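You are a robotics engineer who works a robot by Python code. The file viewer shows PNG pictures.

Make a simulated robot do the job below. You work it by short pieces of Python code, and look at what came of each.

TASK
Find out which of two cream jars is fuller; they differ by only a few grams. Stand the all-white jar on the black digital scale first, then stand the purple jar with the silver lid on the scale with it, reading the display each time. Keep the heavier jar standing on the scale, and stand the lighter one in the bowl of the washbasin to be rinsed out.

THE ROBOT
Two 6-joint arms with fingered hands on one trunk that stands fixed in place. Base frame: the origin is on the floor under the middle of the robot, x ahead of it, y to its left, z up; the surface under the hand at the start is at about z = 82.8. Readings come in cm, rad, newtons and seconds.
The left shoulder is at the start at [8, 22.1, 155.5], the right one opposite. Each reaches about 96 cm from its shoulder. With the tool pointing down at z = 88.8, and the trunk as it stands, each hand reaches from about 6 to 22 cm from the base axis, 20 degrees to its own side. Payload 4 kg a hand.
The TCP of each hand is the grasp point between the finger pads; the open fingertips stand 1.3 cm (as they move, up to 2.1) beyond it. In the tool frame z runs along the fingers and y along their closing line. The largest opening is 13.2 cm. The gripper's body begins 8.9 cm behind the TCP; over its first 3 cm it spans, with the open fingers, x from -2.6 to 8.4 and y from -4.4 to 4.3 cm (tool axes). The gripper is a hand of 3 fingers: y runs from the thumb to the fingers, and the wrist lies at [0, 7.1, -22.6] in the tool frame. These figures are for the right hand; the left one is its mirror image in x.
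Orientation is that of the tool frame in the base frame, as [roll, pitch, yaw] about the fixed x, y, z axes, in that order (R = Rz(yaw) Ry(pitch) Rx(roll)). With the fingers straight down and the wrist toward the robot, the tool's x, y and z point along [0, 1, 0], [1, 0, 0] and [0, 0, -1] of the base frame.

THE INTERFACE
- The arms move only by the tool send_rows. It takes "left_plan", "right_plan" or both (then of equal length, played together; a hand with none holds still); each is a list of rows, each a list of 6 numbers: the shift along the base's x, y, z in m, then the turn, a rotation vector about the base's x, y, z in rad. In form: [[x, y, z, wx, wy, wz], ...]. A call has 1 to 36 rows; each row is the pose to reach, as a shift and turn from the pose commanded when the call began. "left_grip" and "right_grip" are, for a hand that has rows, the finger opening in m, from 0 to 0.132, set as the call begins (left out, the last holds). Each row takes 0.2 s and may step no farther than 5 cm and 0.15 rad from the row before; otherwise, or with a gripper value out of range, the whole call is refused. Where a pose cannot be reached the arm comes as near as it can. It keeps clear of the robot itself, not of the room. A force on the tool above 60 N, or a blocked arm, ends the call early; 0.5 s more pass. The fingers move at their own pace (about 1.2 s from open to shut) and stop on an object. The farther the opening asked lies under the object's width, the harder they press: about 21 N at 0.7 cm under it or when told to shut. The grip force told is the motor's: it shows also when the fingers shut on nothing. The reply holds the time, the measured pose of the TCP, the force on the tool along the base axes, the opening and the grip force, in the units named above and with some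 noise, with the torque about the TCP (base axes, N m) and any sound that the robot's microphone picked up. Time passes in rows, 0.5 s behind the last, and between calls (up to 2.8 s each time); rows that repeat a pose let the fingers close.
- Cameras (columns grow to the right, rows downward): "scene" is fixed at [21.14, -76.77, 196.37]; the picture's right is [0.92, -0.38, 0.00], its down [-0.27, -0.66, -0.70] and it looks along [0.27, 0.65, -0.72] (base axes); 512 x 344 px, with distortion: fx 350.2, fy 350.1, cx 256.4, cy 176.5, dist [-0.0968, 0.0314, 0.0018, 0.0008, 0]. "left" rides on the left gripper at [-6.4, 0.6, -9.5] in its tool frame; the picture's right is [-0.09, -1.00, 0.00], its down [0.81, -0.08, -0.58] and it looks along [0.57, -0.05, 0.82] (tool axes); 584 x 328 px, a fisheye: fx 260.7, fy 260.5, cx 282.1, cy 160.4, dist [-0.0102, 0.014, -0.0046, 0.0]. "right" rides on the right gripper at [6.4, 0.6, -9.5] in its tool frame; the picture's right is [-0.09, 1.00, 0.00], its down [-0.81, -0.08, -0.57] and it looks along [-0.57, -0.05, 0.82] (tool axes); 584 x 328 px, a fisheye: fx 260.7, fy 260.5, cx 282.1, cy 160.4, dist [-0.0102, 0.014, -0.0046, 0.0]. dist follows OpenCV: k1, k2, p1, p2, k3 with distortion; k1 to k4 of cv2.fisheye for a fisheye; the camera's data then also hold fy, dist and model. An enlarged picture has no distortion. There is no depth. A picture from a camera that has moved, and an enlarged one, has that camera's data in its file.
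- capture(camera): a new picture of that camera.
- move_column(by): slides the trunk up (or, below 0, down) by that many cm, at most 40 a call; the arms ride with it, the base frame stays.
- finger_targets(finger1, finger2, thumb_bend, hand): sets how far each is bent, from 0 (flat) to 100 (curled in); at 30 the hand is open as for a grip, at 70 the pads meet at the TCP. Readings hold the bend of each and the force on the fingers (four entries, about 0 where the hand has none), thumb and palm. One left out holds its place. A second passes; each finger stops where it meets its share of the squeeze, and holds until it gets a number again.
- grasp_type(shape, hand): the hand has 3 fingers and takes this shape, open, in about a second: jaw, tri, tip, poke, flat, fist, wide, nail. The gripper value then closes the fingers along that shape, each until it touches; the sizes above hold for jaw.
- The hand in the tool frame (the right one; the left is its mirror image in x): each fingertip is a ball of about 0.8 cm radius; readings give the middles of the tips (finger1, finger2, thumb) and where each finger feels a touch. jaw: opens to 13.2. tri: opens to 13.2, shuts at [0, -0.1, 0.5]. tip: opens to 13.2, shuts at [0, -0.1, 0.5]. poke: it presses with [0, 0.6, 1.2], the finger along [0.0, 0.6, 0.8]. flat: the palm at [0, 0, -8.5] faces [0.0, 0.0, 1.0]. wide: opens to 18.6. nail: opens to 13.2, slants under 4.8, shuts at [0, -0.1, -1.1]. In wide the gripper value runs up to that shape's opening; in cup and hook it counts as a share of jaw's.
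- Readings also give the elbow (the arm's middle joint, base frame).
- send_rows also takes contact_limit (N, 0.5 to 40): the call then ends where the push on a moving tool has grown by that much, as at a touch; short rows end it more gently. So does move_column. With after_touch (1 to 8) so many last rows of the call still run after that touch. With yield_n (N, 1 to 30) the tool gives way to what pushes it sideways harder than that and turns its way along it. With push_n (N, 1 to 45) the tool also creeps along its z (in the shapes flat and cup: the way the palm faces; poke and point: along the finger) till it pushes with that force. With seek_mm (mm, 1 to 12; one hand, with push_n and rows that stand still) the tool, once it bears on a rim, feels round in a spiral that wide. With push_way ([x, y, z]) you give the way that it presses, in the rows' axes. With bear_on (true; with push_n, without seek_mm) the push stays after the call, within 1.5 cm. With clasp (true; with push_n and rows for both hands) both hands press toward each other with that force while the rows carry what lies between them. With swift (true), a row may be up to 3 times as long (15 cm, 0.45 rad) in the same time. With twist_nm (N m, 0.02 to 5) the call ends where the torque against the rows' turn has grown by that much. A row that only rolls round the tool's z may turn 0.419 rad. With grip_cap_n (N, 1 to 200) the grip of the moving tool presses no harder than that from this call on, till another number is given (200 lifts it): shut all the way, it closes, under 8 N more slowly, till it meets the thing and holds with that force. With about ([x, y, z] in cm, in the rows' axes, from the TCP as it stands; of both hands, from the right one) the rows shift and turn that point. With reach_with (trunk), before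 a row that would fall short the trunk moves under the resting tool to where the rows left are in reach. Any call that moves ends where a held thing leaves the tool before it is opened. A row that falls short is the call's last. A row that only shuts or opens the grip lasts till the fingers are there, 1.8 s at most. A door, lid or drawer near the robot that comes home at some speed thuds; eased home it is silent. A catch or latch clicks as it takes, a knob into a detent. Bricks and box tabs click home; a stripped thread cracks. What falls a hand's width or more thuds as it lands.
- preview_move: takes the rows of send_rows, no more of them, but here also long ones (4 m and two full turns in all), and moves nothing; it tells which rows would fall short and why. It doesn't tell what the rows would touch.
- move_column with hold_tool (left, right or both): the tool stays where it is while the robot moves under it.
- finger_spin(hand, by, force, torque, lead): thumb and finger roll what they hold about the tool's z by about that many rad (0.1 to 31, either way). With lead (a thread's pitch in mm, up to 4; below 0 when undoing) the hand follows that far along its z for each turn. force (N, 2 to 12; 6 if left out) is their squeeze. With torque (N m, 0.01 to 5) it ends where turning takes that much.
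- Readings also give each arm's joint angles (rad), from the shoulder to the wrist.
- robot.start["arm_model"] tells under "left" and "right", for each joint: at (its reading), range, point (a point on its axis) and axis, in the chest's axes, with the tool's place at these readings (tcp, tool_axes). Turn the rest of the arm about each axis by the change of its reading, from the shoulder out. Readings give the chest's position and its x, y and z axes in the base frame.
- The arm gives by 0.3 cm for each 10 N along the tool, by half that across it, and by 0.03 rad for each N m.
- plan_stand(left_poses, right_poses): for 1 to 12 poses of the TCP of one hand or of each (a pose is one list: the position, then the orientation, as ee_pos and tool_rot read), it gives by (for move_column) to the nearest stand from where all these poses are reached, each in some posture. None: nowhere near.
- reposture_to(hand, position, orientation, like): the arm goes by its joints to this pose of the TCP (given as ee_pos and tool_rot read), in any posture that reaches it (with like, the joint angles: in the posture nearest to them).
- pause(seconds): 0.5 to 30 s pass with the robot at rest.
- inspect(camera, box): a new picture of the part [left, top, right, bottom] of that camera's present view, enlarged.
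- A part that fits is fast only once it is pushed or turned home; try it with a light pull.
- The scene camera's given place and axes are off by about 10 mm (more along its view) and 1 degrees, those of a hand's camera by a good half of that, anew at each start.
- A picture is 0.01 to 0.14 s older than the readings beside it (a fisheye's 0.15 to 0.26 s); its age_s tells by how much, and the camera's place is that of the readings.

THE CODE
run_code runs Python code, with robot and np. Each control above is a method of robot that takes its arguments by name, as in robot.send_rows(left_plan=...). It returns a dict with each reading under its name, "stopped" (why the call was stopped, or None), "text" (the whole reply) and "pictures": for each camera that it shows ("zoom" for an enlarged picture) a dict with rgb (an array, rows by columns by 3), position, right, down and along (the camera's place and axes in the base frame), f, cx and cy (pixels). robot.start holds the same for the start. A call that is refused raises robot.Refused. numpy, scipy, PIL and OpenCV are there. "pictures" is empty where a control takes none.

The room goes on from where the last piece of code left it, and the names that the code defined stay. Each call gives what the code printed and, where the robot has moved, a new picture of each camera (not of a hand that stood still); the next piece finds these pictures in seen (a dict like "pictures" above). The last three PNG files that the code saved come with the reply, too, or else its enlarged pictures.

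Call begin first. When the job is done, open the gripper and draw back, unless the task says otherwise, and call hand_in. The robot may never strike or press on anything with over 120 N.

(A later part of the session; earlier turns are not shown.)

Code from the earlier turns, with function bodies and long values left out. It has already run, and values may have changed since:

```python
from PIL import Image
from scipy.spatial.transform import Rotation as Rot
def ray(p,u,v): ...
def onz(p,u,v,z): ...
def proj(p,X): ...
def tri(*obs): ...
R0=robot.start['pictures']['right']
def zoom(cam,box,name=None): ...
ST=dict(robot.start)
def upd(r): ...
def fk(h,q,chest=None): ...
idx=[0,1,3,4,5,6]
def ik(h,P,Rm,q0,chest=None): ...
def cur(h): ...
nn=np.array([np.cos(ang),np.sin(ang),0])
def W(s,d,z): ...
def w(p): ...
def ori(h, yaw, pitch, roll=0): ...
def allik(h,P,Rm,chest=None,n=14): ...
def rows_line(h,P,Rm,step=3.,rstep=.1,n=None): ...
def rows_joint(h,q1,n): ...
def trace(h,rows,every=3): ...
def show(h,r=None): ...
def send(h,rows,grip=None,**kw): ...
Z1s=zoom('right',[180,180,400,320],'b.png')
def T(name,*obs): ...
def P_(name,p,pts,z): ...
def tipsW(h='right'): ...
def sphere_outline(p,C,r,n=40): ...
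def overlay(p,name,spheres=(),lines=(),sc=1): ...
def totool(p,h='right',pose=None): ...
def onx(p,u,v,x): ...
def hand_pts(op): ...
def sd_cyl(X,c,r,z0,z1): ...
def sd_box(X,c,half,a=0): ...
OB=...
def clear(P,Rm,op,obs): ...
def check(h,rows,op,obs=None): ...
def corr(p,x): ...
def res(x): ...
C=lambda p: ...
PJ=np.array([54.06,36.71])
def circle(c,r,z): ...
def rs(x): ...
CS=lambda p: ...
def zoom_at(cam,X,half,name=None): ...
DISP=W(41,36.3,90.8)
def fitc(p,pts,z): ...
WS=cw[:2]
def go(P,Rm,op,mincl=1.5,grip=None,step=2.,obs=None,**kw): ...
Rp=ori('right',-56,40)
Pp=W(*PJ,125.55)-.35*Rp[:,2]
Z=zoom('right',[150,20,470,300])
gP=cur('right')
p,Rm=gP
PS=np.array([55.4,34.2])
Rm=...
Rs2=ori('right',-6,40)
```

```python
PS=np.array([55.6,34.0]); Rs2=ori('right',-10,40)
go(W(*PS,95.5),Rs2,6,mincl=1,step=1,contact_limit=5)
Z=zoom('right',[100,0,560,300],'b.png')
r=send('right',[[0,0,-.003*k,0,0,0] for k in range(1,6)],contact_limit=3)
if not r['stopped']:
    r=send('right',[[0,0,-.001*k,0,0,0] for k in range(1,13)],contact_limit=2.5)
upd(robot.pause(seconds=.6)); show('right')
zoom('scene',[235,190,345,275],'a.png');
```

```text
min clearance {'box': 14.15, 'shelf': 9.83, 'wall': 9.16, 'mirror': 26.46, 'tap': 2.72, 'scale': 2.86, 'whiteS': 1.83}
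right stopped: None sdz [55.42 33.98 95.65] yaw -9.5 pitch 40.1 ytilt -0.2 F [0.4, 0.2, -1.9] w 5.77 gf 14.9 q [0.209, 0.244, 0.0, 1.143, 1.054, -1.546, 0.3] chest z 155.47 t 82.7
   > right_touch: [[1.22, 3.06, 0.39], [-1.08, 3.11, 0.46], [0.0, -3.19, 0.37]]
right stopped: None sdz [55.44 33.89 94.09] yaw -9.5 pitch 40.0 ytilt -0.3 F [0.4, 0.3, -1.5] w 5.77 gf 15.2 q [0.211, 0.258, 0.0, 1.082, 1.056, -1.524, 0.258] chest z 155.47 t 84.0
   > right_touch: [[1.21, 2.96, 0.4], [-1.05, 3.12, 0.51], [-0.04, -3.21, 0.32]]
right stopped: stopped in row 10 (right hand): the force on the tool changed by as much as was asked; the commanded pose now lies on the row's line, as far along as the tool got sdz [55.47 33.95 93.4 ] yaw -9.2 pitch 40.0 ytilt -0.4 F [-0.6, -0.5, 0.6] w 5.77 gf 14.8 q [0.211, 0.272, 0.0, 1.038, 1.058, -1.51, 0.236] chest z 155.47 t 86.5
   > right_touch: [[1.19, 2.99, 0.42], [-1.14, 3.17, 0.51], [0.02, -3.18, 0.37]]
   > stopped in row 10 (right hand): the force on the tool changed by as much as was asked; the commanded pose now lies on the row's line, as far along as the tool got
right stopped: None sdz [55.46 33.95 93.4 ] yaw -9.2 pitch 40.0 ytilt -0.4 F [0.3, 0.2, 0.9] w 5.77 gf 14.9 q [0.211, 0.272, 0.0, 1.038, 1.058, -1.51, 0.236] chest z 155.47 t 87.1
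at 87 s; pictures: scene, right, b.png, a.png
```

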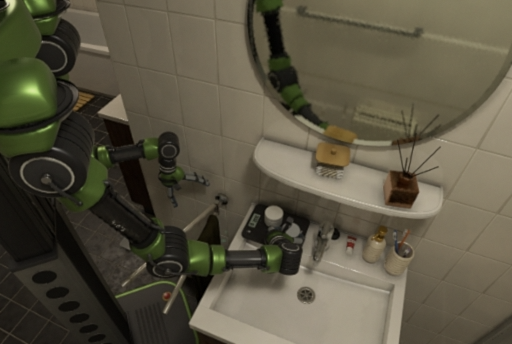

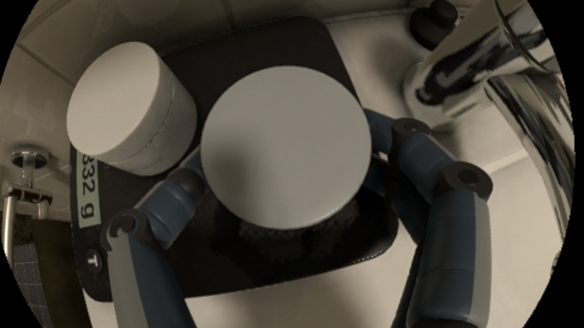

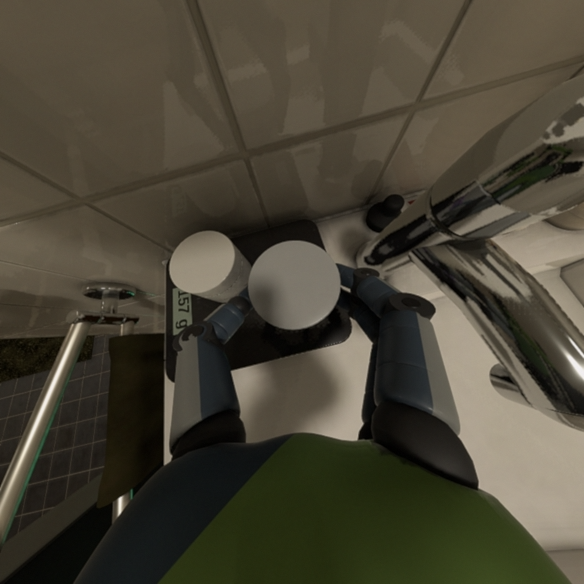

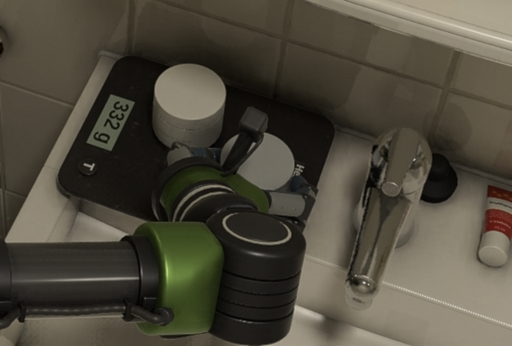

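```python
pPs=cur('right')
send('right',[[0]*6]*5,grip=7.6)
p,Rm=cur('right')
send('right',rows_line('right',p-10*Rm[:,2],Rm,step=1.2))
upd(robot.pause(seconds=3))
z=zoom_at('right',DISP,45); a=Image.fromarray(z['rgb']).rotate(90,expand=True).resize((400,400))
upd(robot.pause(seconds=2))
z=zoom_at('scene',DISP,18); b=Image.fromarray(z['rgb']).rotate(110,expand=True).resize((400,400))
im=Image.new('RGB',(800,400)); im.paste(a,(0,0)); im.paste(b,(400,0)); im.save('a.png')
Z6=zoom_at('right',W(51.5,36.5,95),120,'b.png')
```

```text
right stopped: None sdz [55.46 33.96 93.4 ] yaw -9.5 pitch 40.0 ytilt -0.2 F [-0.1, -0.3, 0.1] w 7.49 gf 0.1 q [0.209, 0.271, 0.0, 1.04, 1.058, -1.508, 0.234] chest z 155.47 t 89.1
right stopped: None sdz [54.09 26.2  99.85] yaw -9.6 pitch 40.0 ytilt -0.3 F [0.7, -0.1, -0.6] w 7.49 gf 0.0 q [0.351, 0.077, 0.0, 1.487, 1.047, -1.754, 0.384] chest z 155.46 t 91.4
at 96 s; pictures: scene, right, a.png, b.png
```

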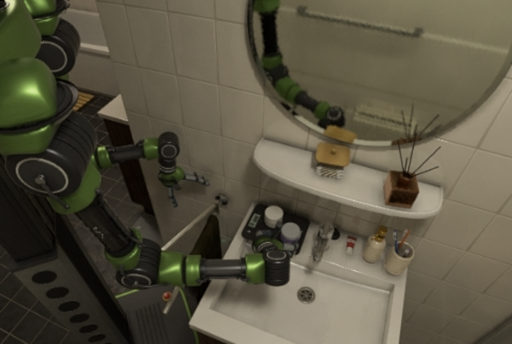

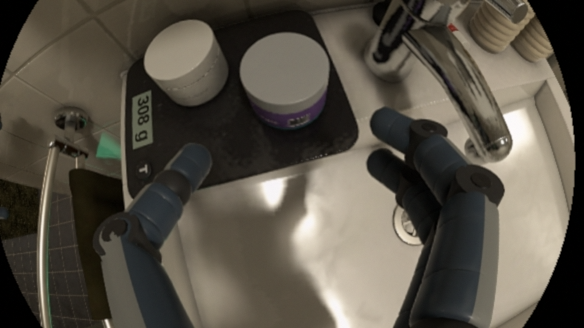

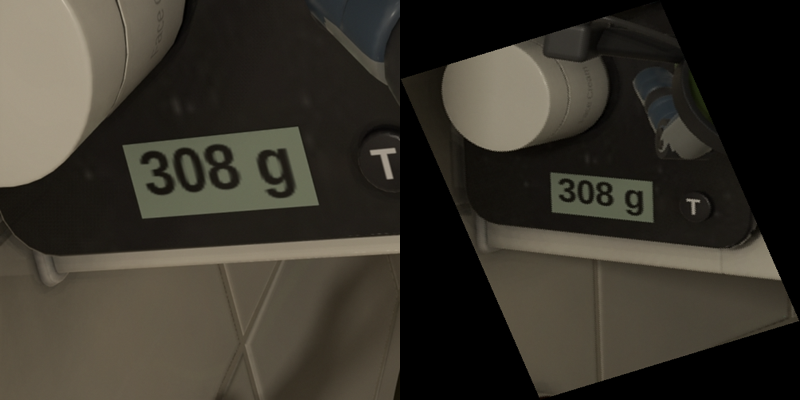

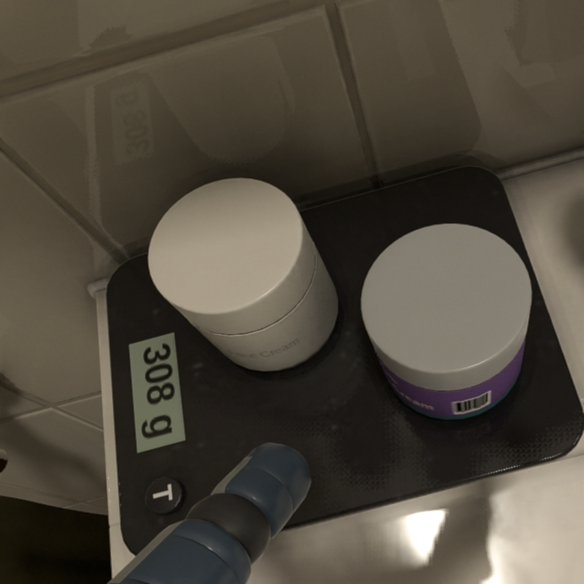

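```python
cp=fitc(C(Z6),[(361,300),(531,293),(447,224),(448,372)],95.62); print('purple on scale',cp)
PS=cp[:2]; OB['purpleS']=lambda X:sd_cyl(X,PS,3.22,90.4,95.65)
go(W(52,16,108),ori('right',-32,36),7.6,grip=13)
upd(robot.pause(seconds=.5)); B1=robot.capture(camera='right')['pictures']['right']
Image.fromarray(B1['rgb']).resize((1752,984),Image.LANCZOS).save('a.png')
Zb2=zoom('scene',[180,215,420,344],'b.png')
```

```text
purple on scale [55.44 34.2   3.21]
min clearance {'box': 15.33, 'shelf': 9.72, 'wall': 18.02, 'mirror': 27.55, 'tap': 4.74, 'scale': 9.45, 'whiteS': 9.93, 'purpleS': 7.69}
right stopped: None sdz [ 51.96  16.14 107.96] yaw -32.5 pitch 36.0 ytilt 0.2 F [-0.2, -0.4, -0.1] w 12.98 gf 0.1 q [0.557, -0.284, 0.0, 2.047, 1.11, -1.653, 0.606] chest z 155.44 t 98.2
at 99 s; pictures: scene, right, a.png, b.png
```

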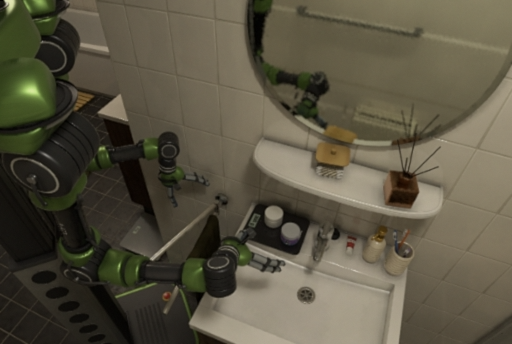

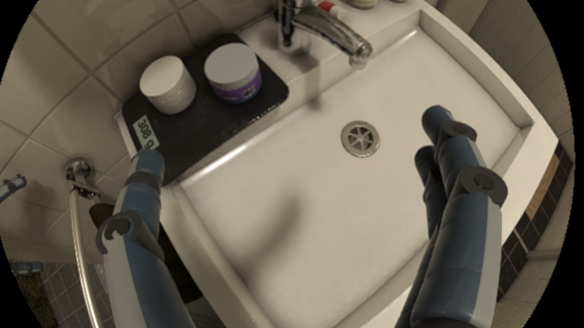

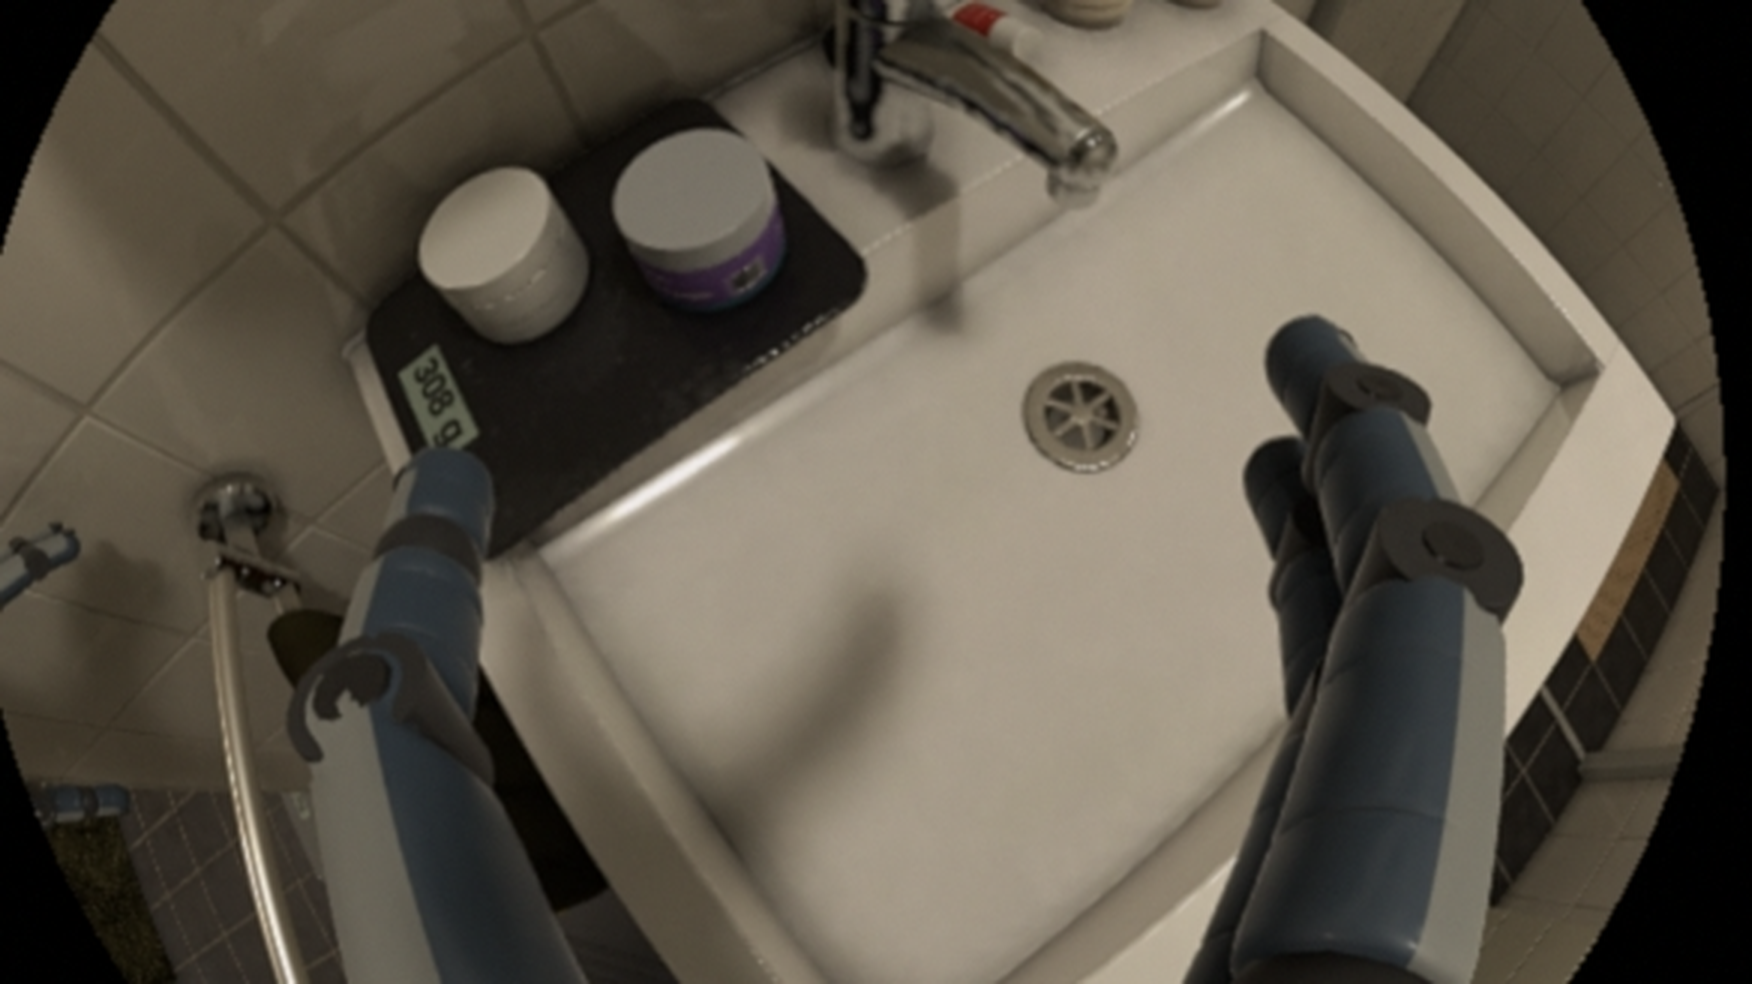

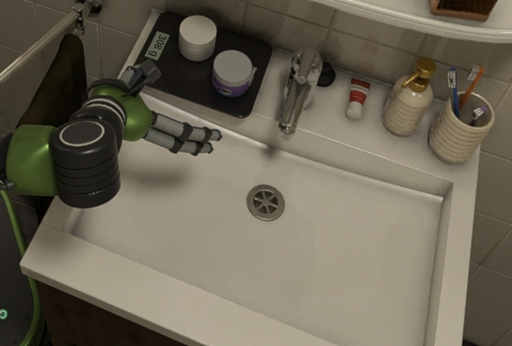

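```python
b=lambda u,v:(C(B1),(u+.5)/3-.5,(v+.5)/3-.5)
T('drain',b(1080,414),(C(Z1s),468,363),(CS(Zb2),265,202),(C(R0),335,10))
T('drain2',b(1080,414),(C(R0),335,10))
T('BR floor',b(1256,80),(CS(Zb2),442,197))
T('BR rim',b(1262,30),(CS(Zb2),453,182))
T('FR floor',b(1563,386),(C(R0),374,266))
T('FR rim',b(1602,368),(C(R0),376,290))
T('BL floor',b(535,545),(C(Z1s),145,372))
P_('FL',CS(Zb2),[(63,231),(20,268)],88.8)
OB['rimF']=lambda X:sd_box(X,[67,-4,84],[31,4,5]); OB['rimL']=lambda X:sd_box(X,[38.5,18,84],[2,27,5])
for s_,d_ in[(59,15),(67,11),(60,12)]:
  for yaw in(-20,-35):
    Rm=ori('right',yaw,40); P=W(s_,d_,85.5); q,e=ik('right',P,Rm,[.6,0,0,1.1,.8,-1.7,0]); pts=fk('right',q)[2]
    print(s_,d_,yaw,q[idx],round(e,2),clear(P,Rm,8,['tap','rimF','rimL']),'wr',w(pts[5]),'el',w(pts[3]))
```

```text
drain [67.32 20.17 81.07] [0.3, 0.2, 0.14, 0.29]
drain2 [67.4  20.18 81.32] [0.25, 0.25]
BR floor [93.82 30.28 84.88] [0.0, 0.0]
BR rim [94.39 31.48 88.38] [0.03, 0.03]
FR floor [94.88  1.35 84.81] [0.03, 0.03]
FR rim [94.27  1.04 88.87] [0.07, 0.07]
BL floor [41.87 27.1  90.7 ] [0.37, 0.37]
FL [[40.6, -0.2, 88.8], [37.5, -7.5, 88.8]]
59 15 -20 [ 0.64  0.18  0.9   0.97 -1.59 -0.08] 0.0 {'tap': 6.05, 'rimF': 3.23, 'rimL': 10.72} wr [ 59.73  -3.65 100.01] el [ 31.59  -8.14 119.29]
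59 15 -35 [ 0.6   0.03  1.09  1.09 -1.38  0.09] 0.0 {'tap': 7.29, 'rimF': 4.18, 'rimL': 9.48} wr [ 54.88  -3.2  100.01] el [ 26.17  -8.83 118.13]
67 11 -20 [ 0.75  0.6   0.21  0.91 -1.49 -0.36] 0.3 {'tap': 7.89, 'rimF': 0.43, 'rimL': 18.72} wr [ 67.47  -7.61 100.27] el [ 45.36  -8.66 126.61]
67 11 -35 [ 0.74  0.28  0.76  1.05 -1.44 -0.04] 0.0 {'tap': 6.78, 'rimF': 1.06, 'rimL': 17.24} wr [ 62.88  -7.2  100.01] el [ 35.34  -8.92 120.56]
60 12 -20 [ 0.72  0.2   0.87  0.93 -1.64 -0.13] 0.0 {'tap': 8.94, 'rimF': 0.99, 'rimL': 11.72} wr [ 60.73  -6.65 100.01] el [ 32.49  -8.9  119.54]
60 12 -35 [ 0.69  0.05  1.07  1.06 -1.45  0.05] 0.0 {'tap': 9.72, 'rimF': 1.74, 'rimL': 10.44} wr [ 55.88  -6.2  100.01] el [ 26.84  -9.22 118.22]
at 99 s; pictures: none, as the robot has not moved
```

```python
Rb=ori('right',-28,45)
go(W(54,16,92),Rb,7,grip=2)
upd(robot.pause(seconds=.8))
probes=[]
def probe(s_,d_,z0):
    off=Rb@np.array(ST['right_fingertips'][1])
    send('right',rows_line('right',W(s_,d_,z0+.8)-off,Rb,step=1.2),contact_limit=3)
    r=send('right',[[0,0,-.0015*k,0,0,0] for k in range(1,31)],contact_limit=2)
    t=w(tipsW()[1]); print('PROBE',t-[0,0,.8],bool(r['stopped']),ST['right_finger forces'])
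    if r['stopped']: probes.append(t-[0,0,.8])
    send('right',[[0,0,.01,0,0,0],[0,0,.02,0,0,0]])
probe(52,15,85.8)
```

```text
min clearance {'box': 21.96, 'shelf': 15.62, 'wall': 25.45, 'mirror': 31.96, 'tap': 7.75, 'scale': 8.93, 'whiteS': 16.51, 'purpleS': 12.64, 'rimF': 9.89, 'rimL': 8.29}
right stopped: None sdz [54.17 15.94 92.02] yaw -27.6 pitch 45.0 ytilt -0.3 F [0.1, 1.0, -0.6] w 1.95 gf 0.0 q [0.548, -0.112, 0.0, 1.503, 0.99, -1.587, 0.349] chest z 155.54 t 101.1
right stopped: None sdz [50.52 16.34 87.61] yaw -28.4 pitch 45.1 ytilt 0.5 F [0.5, 0.7, -1.0] w 2.05 gf 0.0 q [0.496, -0.161, 0.0, 1.415, 0.998, -1.463, 0.258] chest z 155.53 t 104.8
right stopped: stopped in row 21 (right hand): the force on the tool changed by as much as was asked; the commanded pose now lies on the row's line, as far along as the tool got sdz [50.78 16.41 84.98] yaw -28.4 pitch 45.1 ytilt 0.5 F [0.4, 0.2, 1.3] w 2.03 gf 0.0 q [0.499, -0.124, 0.0, 1.295, 1.005, -1.421, 0.185] chest z 155.53 t 109.5
   > right_touch: [-, [-1.6, 1.7, 1.58], -]
   > stopped in row 21 (right hand): the force on the tool changed by as much as was asked; the commanded pose now lies on the row's line, as far along as the tool got
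PROBE [52.11 15.08 83.01] True [0.0, 0.9, 0.0, 0.0, 0.0, 0.1]
right stopped: None sdz [50.54 16.22 86.85] yaw -28.3 pitch 45.2 ytilt 0.4 F [0.0, -0.2, 0.9] w 2.03 gf 0.2 q [0.499, -0.15, 0.0, 1.382, 0.998, -1.454, 0.237] chest z 155.41 t 110.4
at 110 s; pictures: scene, right
```

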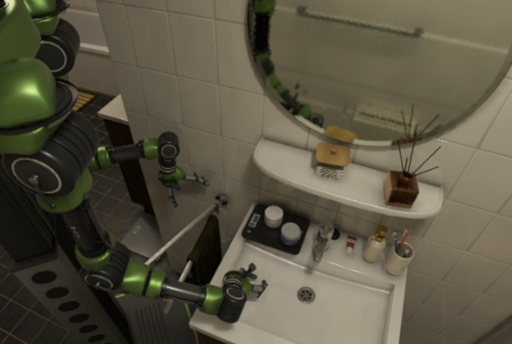

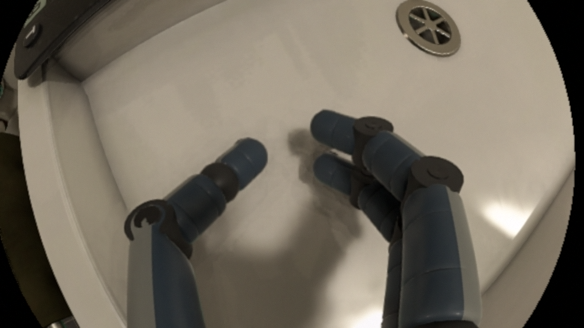

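```python
probe(56,18.5,84.3)
probe(59,15,84.3)
probe(56,11.5,84.6)
A=np.array(probes); print(A)
co=np.linalg.lstsq(np.c_[A[:,:2]-[55.5,15],np.ones(len(A))],A[:,2],rcond=None)[0]; print('plane',co,np.degrees(np.arctan(co[:2])))
```

```text
right stopped: None sdz [54.78 19.83 86.52] yaw -28.0 pitch 44.9 ytilt 0.1 F [0.7, -0.2, -0.2] w 2.03 gf 0.2 q [0.438, -0.01, 0.0, 1.225, 1.025, -1.4, 0.253] chest z 155.52 t 113.0
right stopped: stopped in row 15 (right hand): the force on the tool changed by as much as was asked; the commanded pose now lies on the row's line, as far along as the tool got sdz [54.85 19.97 84.61] yaw -28.0 pitch 44.9 ytilt 0.1 F [-0.1, 0.6, 0.4] w 2.03 gf 0.1 q [0.436, 0.024, 0.0, 1.119, 1.037, -1.361, 0.19] chest z 155.52 t 116.5
   > stopped in row 15 (right hand): the force on the tool changed by as much as was asked; the commanded pose now lies on the row's line, as far along as the tool got
PROBE [56.26 18.71 82.58] True [0.0, 0.2, 0.0, 0.1, 0.0, 0.0]
right stopped: None sdz [54.58 19.89 86.4 ] yaw -28.0 pitch 44.9 ytilt 0.1 F [-0.3, 0.3, 0.1] w 2.03 gf 0.0 q [0.436, -0.009, 0.0, 1.22, 1.026, -1.395, 0.25] chest z 155.52 t 117.3
right stopped: None sdz [57.73 16.06 86.28] yaw -28.3 pitch 44.7 ytilt -0.0 F [0.1, 0.8, -0.4] w 2.03 gf 0.1 q [0.564, 0.044, 0.0, 1.155, 0.993, -1.485, 0.18] chest z 155.52 t 119.8
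right stopped: stopped in row 17 (right hand): the force on the tool changed by as much as was asked; the commanded pose now lies on the row's line, as far along as the tool got sdz [57.79 16.25 84.16] yaw -28.4 pitch 44.8 ytilt 0.1 F [0.0, -0.9, -0.1] w 2.03 gf 0.1 q [0.56, 0.079, 0.0, 1.047, 1.0, -1.442, 0.119] chest z 155.52 t 123.7
   > right_touch: [-, [-1.59, 1.7, 1.54], -]
   > stopped in row 17 (right hand): the force on the tool changed by as much as was asked; the commanded pose now lies on the row's line, as far along as the tool got
PROBE [59.18 14.96 82.2 ] True [0.0, 0.6, 0.0, 0.1, 0.0, 0.0]
right stopped: None sdz [57.7  16.13 86.25] yaw -28.5 pitch 44.8 ytilt 0.1 F [-0.3, 0.5, 0.5] w 2.03 gf 0.1 q [0.562, 0.042, 0.0, 1.155, 0.993, -1.482, 0.182] chest z 155.52 t 124.4
right stopped: None sdz [54.65 12.83 86.69] yaw -27.3 pitch 45.2 ytilt -0.6 F [-0.8, 0.9, -0.5] w 2.03 gf 0.0 q [0.641, -0.059, 0.0, 1.283, 0.962, -1.569, 0.164] chest z 155.52 t 126.9
right stopped: stopped in row 17 (right hand): the force on the tool changed by as much as was asked; the commanded pose now lies on the row's line, as far along as the tool got sdz [54.66 12.71 84.54] yaw -27.3 pitch 45.3 ytilt -0.6 F [0.1, -0.8, 0.2] w 2.03 gf 0.0 q [0.642, -0.028, 0.0, 1.182, 0.962, -1.531, 0.106] chest z 155.52 t 130.7
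   > right_touch: [-, [-1.51, 1.73, 1.46], -]
   > stopped in row 17 (right hand): the force on the tool changed by as much as was asked; the commanded pose now lies on the row's line, as far along as the tool got
PROBE [56.08 11.47 82.52] True [0.0, 0.4, 0.1, 0.0, 0.0, 0.0]
right stopped: None sdz [54.48 12.83 86.48] yaw -27.3 pitch 45.3 ytilt -0.6 F [-0.6, 0.7, -0.1] w 2.03 gf 0.0 q [0.642, -0.059, 0.0, 1.281, 0.96, -1.571, 0.164] chest z 155.52 t 131.5
[[52.11 15.08 83.01]
 [56.26 18.71 82.58]
 [59.18 14.96 82.2 ]
 [56.08 11.47 82.52]]
plane [-0.11  0.01 82.62] [-6.5   0.63]
at 132 s; pictures: scene, right
```

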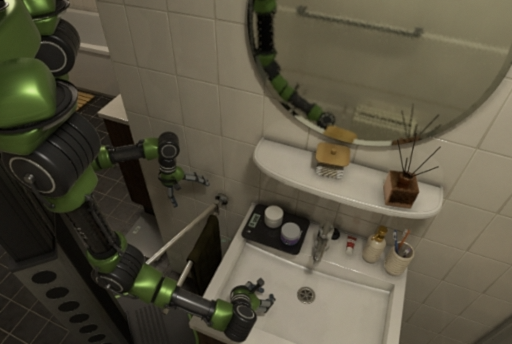

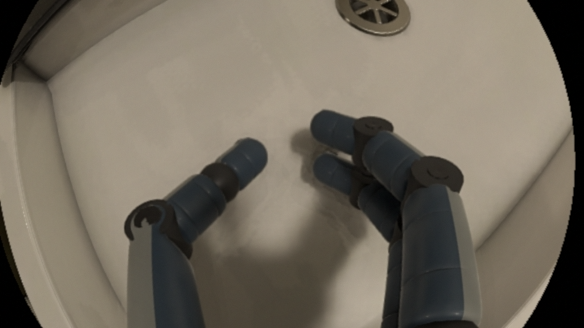

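```python
Rg=ori('right',-10,40); Pg=W(*PS,93.15)-.35*Rg[:,2]; print(w(Pg),w(pPs[0]))
go(W(53,17,99),ori('right',-20,40),7.6,grip=7.6,mincl=1)
go(Pg-9*Rg[:,2],Rg,7.6,step=1.5)
go(Pg-3*Rg[:,2],Rg,7.6,mincl=.5,step=1,contact_limit=4)
go(Pg,Rg,7.6,mincl=.3,step=.5,contact_limit=4)
upd(robot.pause(seconds=.5)); print(ST['right_finger forces'])
Z=zoom('right',[150,20,470,300]); overlay(C(Z),'a.png',[(t,.8) for t in tipsW()],[circle(PS,3.22,95.62),circle(WS,3.2,95.85)],sc=1)
zoom('scene',[235,190,345,275],'b.png');
```

```text
[55.4  33.94 93.37] [55.46 33.95 93.4 ]
min clearance {'box': 22.78, 'shelf': 17.02, 'wall': 25.27, 'mirror': 34.67, 'tap': 7.33, 'scale': 10.17, 'whiteS': 16.17, 'purpleS': 12.96, 'rimF': 5.2, 'rimL': 6.54}
right stopped: None sdz [53.33 16.95 99.1 ] yaw -20.1 pitch 39.9 ytilt 0.4 F [-1.3, 0.0, -0.4] w 7.58 gf 0.1 q [0.557, -0.119, 0.0, 1.679, 1.038, -1.773, 0.358] chest z 155.52 t 133.4
min clearance {'box': 14.63, 'shelf': 9.57, 'wall': 15.88, 'mirror': 27.15, 'tap': 4.13, 'scale': 6.8, 'whiteS': 7.3, 'purpleS': 5.11, 'rimF': 15.88, 'rimL': 12.28}
right stopped: None sdz [54.   27.27 99.31] yaw -10.2 pitch 40.0 ytilt -0.1 F [0.9, -0.4, 0.5] w 7.58 gf 0.1 q [0.326, 0.08, 0.0, 1.464, 1.047, -1.716, 0.382] chest z 155.5 t 135.2
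min clearance {'box': 14.51, 'shelf': 9.57, 'wall': 11.35, 'mirror': 27.0, 'tap': 3.33, 'scale': 2.66, 'whiteS': 2.72, 'purpleS': 0.81, 'rimF': 18.76, 'rimL': 10.81}
right stopped: None sdz [55.02 31.7  95.18] yaw -10.1 pitch 40.0 ytilt -0.2 F [-0.2, -0.1, -0.6] w 7.58 gf 0.1 q [0.246, 0.195, 0.0, 1.201, 1.049, -1.573, 0.291] chest z 155.5 t 138.2
min clearance {'box': 15.61, 'shelf': 12.18, 'wall': 9.09, 'mirror': 27.9, 'tap': 2.37, 'scale': 0.73, 'whiteS': 1.07, 'purpleS': 0.58, 'rimF': 18.53, 'rimL': 10.03}
right stopped: None sdz [55.33 33.82 93.23] yaw -9.5 pitch 39.9 ytilt -0.1 F [-0.1, -0.4, -0.1] w 7.58 gf 0.1 q [0.211, 0.264, 0.0, 1.047, 1.056, -1.508, 0.229] chest z 155.5 t 140.0
[0.0, 0.0, 0.0, 0.0, 0.0, 0.0]
at 141 s; pictures: scene, right, a.png, b.png
```

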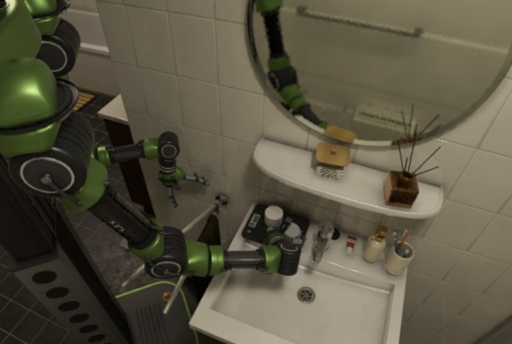

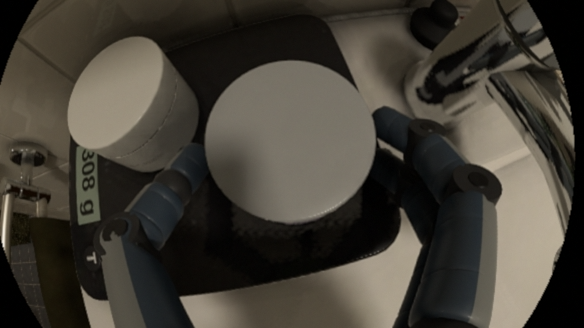

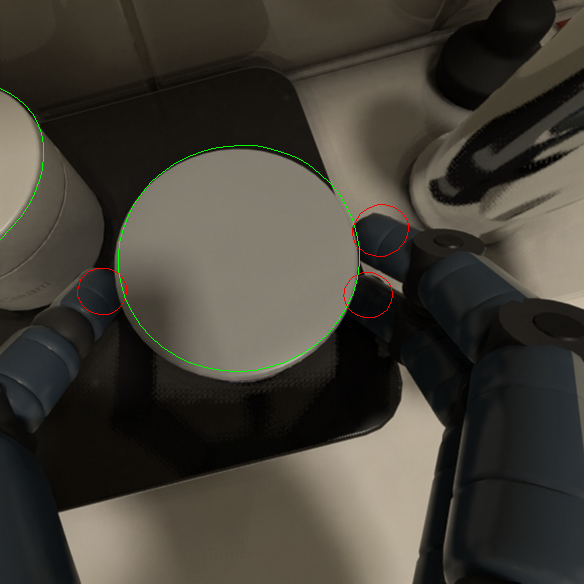

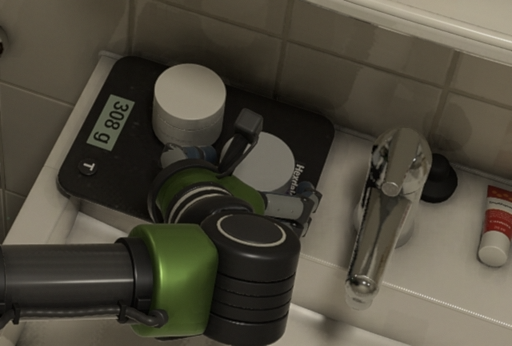

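```python
send('right',[[0,.0005,.001,0,0,0]]*2)
send('right',[[0]*6]*7,grip=4.5,grip_cap_n=15)
print(ST['right_finger forces'],ST['right_fingertips'])
gP2=cur('right'); p,Rm=gP2
send('right',rows_line('right',p+W(0,-.5,3),Rm,step=.6))
del OB['purpleS']
upd(robot.pause(seconds=1)); print(ST['right_wrist_force'],ST['right_finger forces'])
zoom('scene',[235,190,345,275],'b.png');
```

```text
right stopped: None sdz [55.34 33.95 93.29] yaw -9.8 pitch 39.8 ytilt 0.2 F [-0.1, 0.2, 0.3] w 7.58 gf 0.1 q [0.211, 0.26, 0.0, 1.058, 1.056, -1.508, 0.23] chest z 155.5 t 141.1
right stopped: None sdz [55.34 33.96 93.25] yaw -9.8 pitch 39.8 ytilt 0.2 F [0.0, -0.2, 0.7] w 5.69 gf 14.8 q [0.209, 0.26, 0.0, 1.056, 1.056, -1.508, 0.23] chest z 155.5 t 143.2
   > right_touch: [[1.13, 3.0, 0.44], [-1.02, 3.15, 0.71], [0.07, -3.02, 0.41]]
[7.5, 7.0, 0.1, 0.0, 14.6, 0.0] [[1.25, 3.6, 0.46], [-1.18, 3.75, 0.49], [-0.02, -3.66, 0.41]]
right stopped: None sdz [55.36 33.35 96.26] yaw -9.8 pitch 39.8 ytilt 0.2 F [0.2, -0.7, -1.9] w 5.69 gf 15.4 q [0.22, 0.222, 0.0, 1.196, 1.051, -1.566, 0.314] chest z 155.5 t 144.8
   > right_touch: [[1.18, 3.13, 0.41], [-0.9, 3.16, 0.67], [0.03, -3.13, 0.4]]
[-0.2, 0.5, -2.3] [7.4, 6.9, 0.1, 0.0, 14.5, 0.0]
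at 146 s; pictures: scene, right, b.png
```

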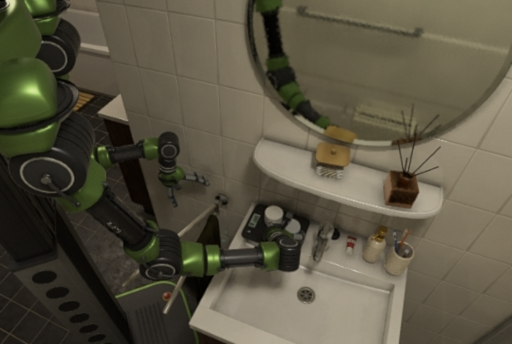

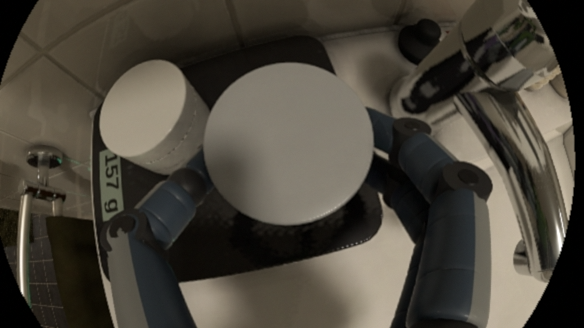

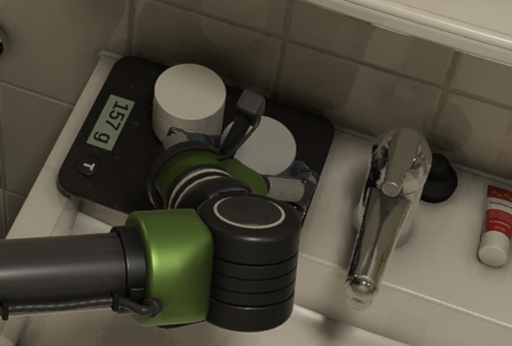

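```python
go(W(54.5,19,96.5),ori('right',-22,39.8),6,step=1.5)
Rt=Rot.from_rotvec(nn*np.radians(6.3)).as_matrix()@ori('right',-28,39.8)
go(W(56.3,15.3,87.3),Rt,6,step=1.2,contact_limit=4)
r=send('right',[[0,0,-.001*k,0,0,0] for k in range(1,31)],contact_limit=2.5)
upd(robot.pause(seconds=.8)); show('right'); print(ST['right_moment'],ST['right_finger forces'])
zoom('scene',[210,240,330,330],'b.png');
```

```text
min clearance {'box': 14.38, 'shelf': 10.81, 'wall': 11.18, 'mirror': 26.76, 'tap': 3.14, 'scale': 3.65, 'whiteS': 3.13, 'rimF': 14.03, 'rimL': 11.51}
right stopped: None sdz [54.41 18.81 96.68] yaw -22.1 pitch 39.9 ytilt -0.1 F [0.0, 0.2, -1.3] w 5.68 gf 14.6 q [0.508, -0.086, 0.0, 1.576, 1.045, -1.667, 0.347] chest z 155.46 t 148.3
   > right_touch: [[1.13, 3.07, 0.5], [-0.97, 3.2, 0.59], [0.03, -3.09, 0.46]]
min clearance {'box': 23.08, 'shelf': 17.9, 'wall': 23.96, 'mirror': 35.73, 'tap': 5.84, 'scale': 8.1, 'whiteS': 14.97, 'rimF': 5.21, 'rimL': 8.51}
right stopped: None sdz [56.39 15.42 87.13] yaw -22.9 pitch 42.6 ytilt -5.5 F [0.6, -0.3, -1.4] w 5.68 gf 15.6 q [0.613, 0.028, 0.0, 1.159, 1.054, -1.574, 0.169] chest z 155.46 t 152.9
   > right_touch: [[1.17, 3.05, 0.5], [-1.07, 3.2, 0.74], [-0.06, -3.07, 0.38]]
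right stopped: stopped in row 27 (right hand): the force on the tool changed by as much as was asked; the commanded pose now lies on the row's line, as far along as the tool got sdz [56.37 15.51 85.02] yaw -23.1 pitch 42.6 ytilt -5.4 F [0.4, -0.7, 0.0] w 5.67 gf 15.0 q [0.613, 0.068, 0.0, 1.038, 1.054, -1.532, 0.099] chest z 155.46 t 158.8
   > right_touch: [[1.1, 3.14, 0.46], [-0.98, 3.22, 0.76], [0.05, -3.13, 0.39]]
   > stopped in row 27 (right hand): the force on the tool changed by as much as was asked; the commanded pose now lies on the row's line, as far along as the tool got
right stopped: None sdz [56.35 15.51 85.02] yaw -23.1 pitch 42.6 ytilt -5.4 F [0.6, -1.6, 0.4] w 5.67 gf 14.9 q [0.613, 0.068, 0.0, 1.037, 1.056, -1.532, 0.098] chest z 155.46 t 159.6
[-0.08, -0.02, -0.02] [7.8, 7.1, 0.0, 0.0, 14.7, 0.1]
at 160 s; pictures: scene, right, b.png
```

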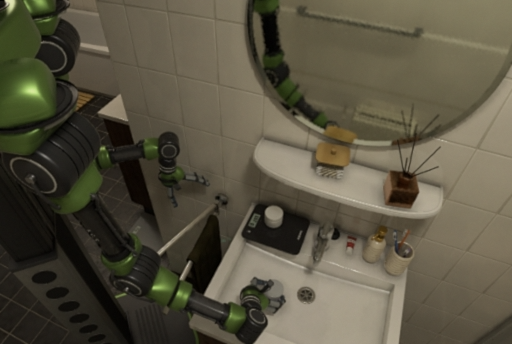

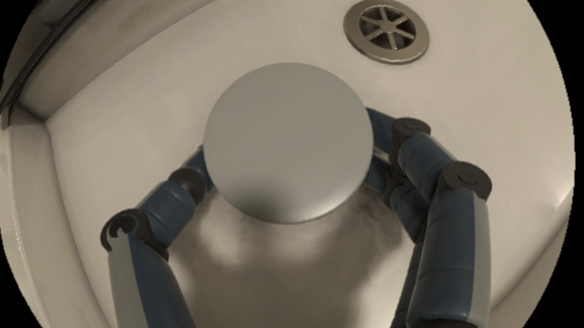

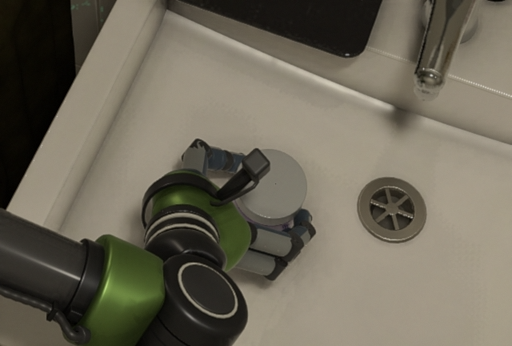

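```python
send('right',[[0]*6]*6,grip=8.6)
p,Rm=cur('right')
tgt=p-7*Rm[:,2]+[0,0,3]
rows=rows_line('right',tgt,Rm,step=1); check('right',rows,8.6)
send('right',rows)
upd(robot.pause(seconds=1))
Za1=zoom('right',[170,20,420,220],'a.png')
upd(robot.pause(seconds=6))
Za2=zoom('right',[170,20,420,220],'b.png')
```

```text
right stopped: None sdz [56.35 15.52 85.02] yaw -22.9 pitch 42.6 ytilt -5.5 F [-0.1, 0.1, -0.3] w 8.48 gf 0.1 q [0.613, 0.068, 0.0, 1.035, 1.056, -1.532, 0.098] chest z 155.46 t 161.9
min clearance {'box': 30.62, 'shelf': 25.59, 'wall': 26.43, 'mirror': 43.33, 'tap': 7.49, 'scale': 9.72, 'whiteS': 18.04, 'rimF': 4.08, 'rimL': 8.0}
right stopped: None sdz [54.37 10.94 92.72] yaw -22.9 pitch 42.6 ytilt -5.5 F [-0.8, -0.1, -1.0] w 8.48 gf 0.0 q [0.74, -0.105, 0.0, 1.477, 1.028, -1.773, 0.269] chest z 155.46 t 164.4
at 171 s; pictures: scene, right, a.png, b.png
```

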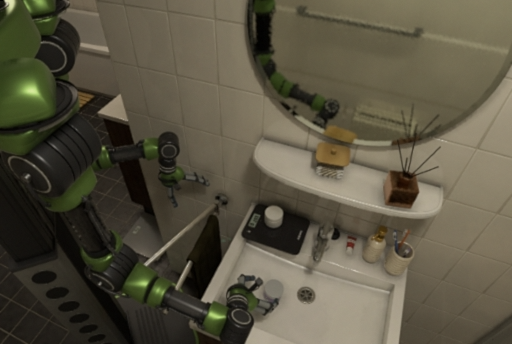

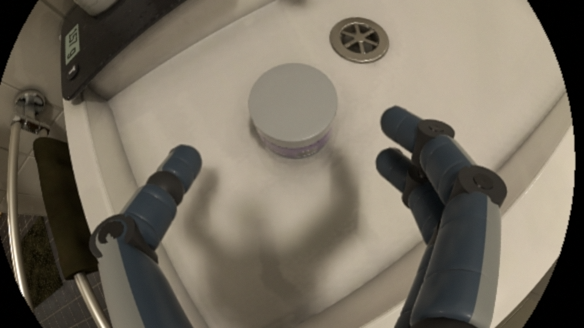

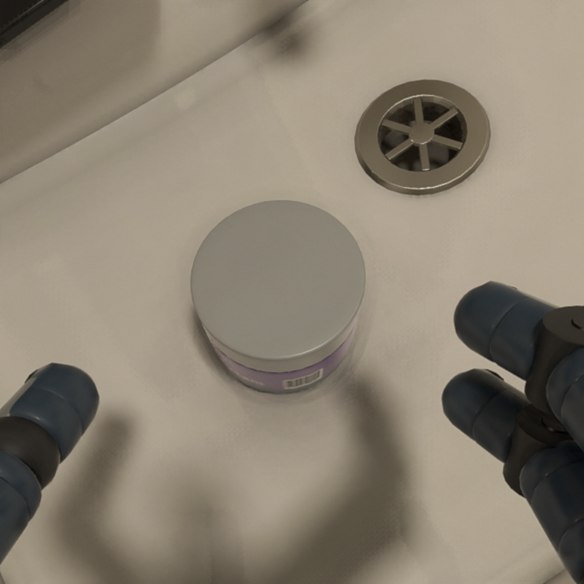

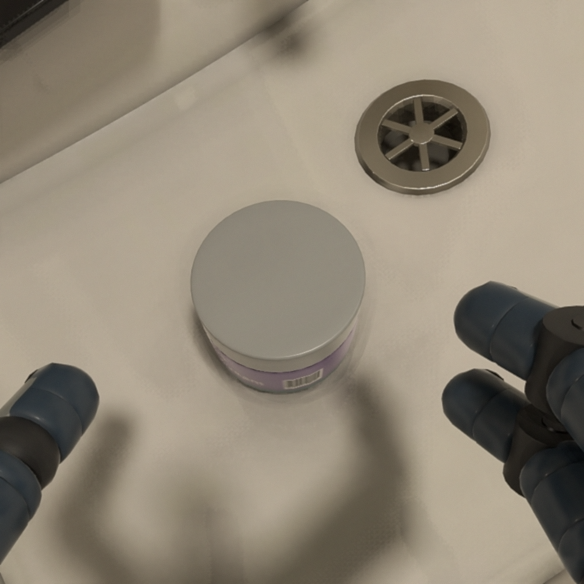

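```python
go(W(49,14,116),ori('right',-28,22),13,grip=13.2,step=2)
upd(robot.pause(seconds=2))
zoom('scene',[170,100,470,344],'a.png')
zoom('scene',[230,190,350,320],'b.png');
```

```text
min clearance {'box': 23.14, 'shelf': 12.35, 'wall': 26.36, 'mirror': 29.67, 'tap': 11.64, 'scale': 12.94, 'whiteS': 19.58, 'rimF': 7.16, 'rimL': 8.47}
right stopped: None sdz [ 49.08  13.71 115.87] yaw -28.1 pitch 21.8 ytilt -0.2 F [0.2, -0.6, -0.1] w 13.18 gf 0.0 q [0.73, -0.372, 0.0, 2.204, 1.332, -1.806, 0.463] chest z 155.57 t 174.4
at 176 s; pictures: scene, right, a.png, b.png
```

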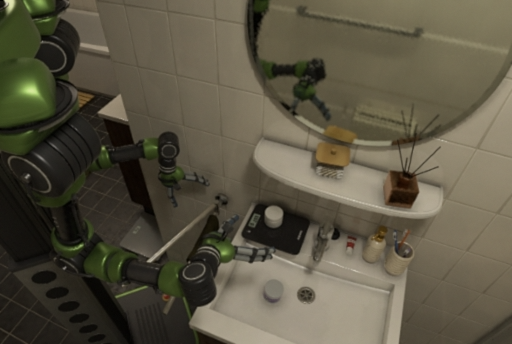

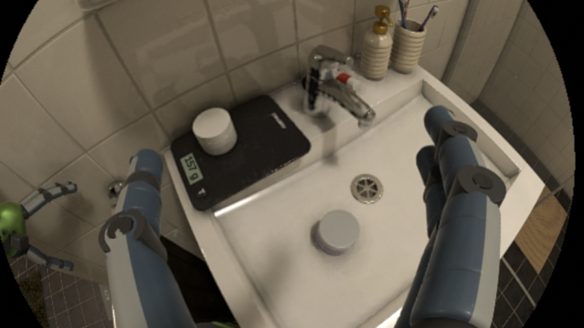

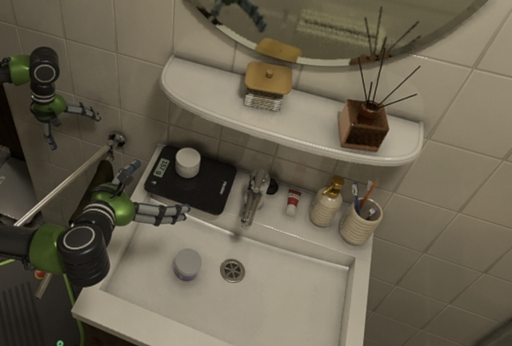

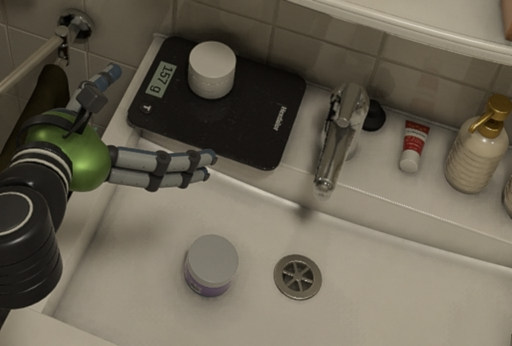

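Request:
hand_in()

```text
Handed in.
```

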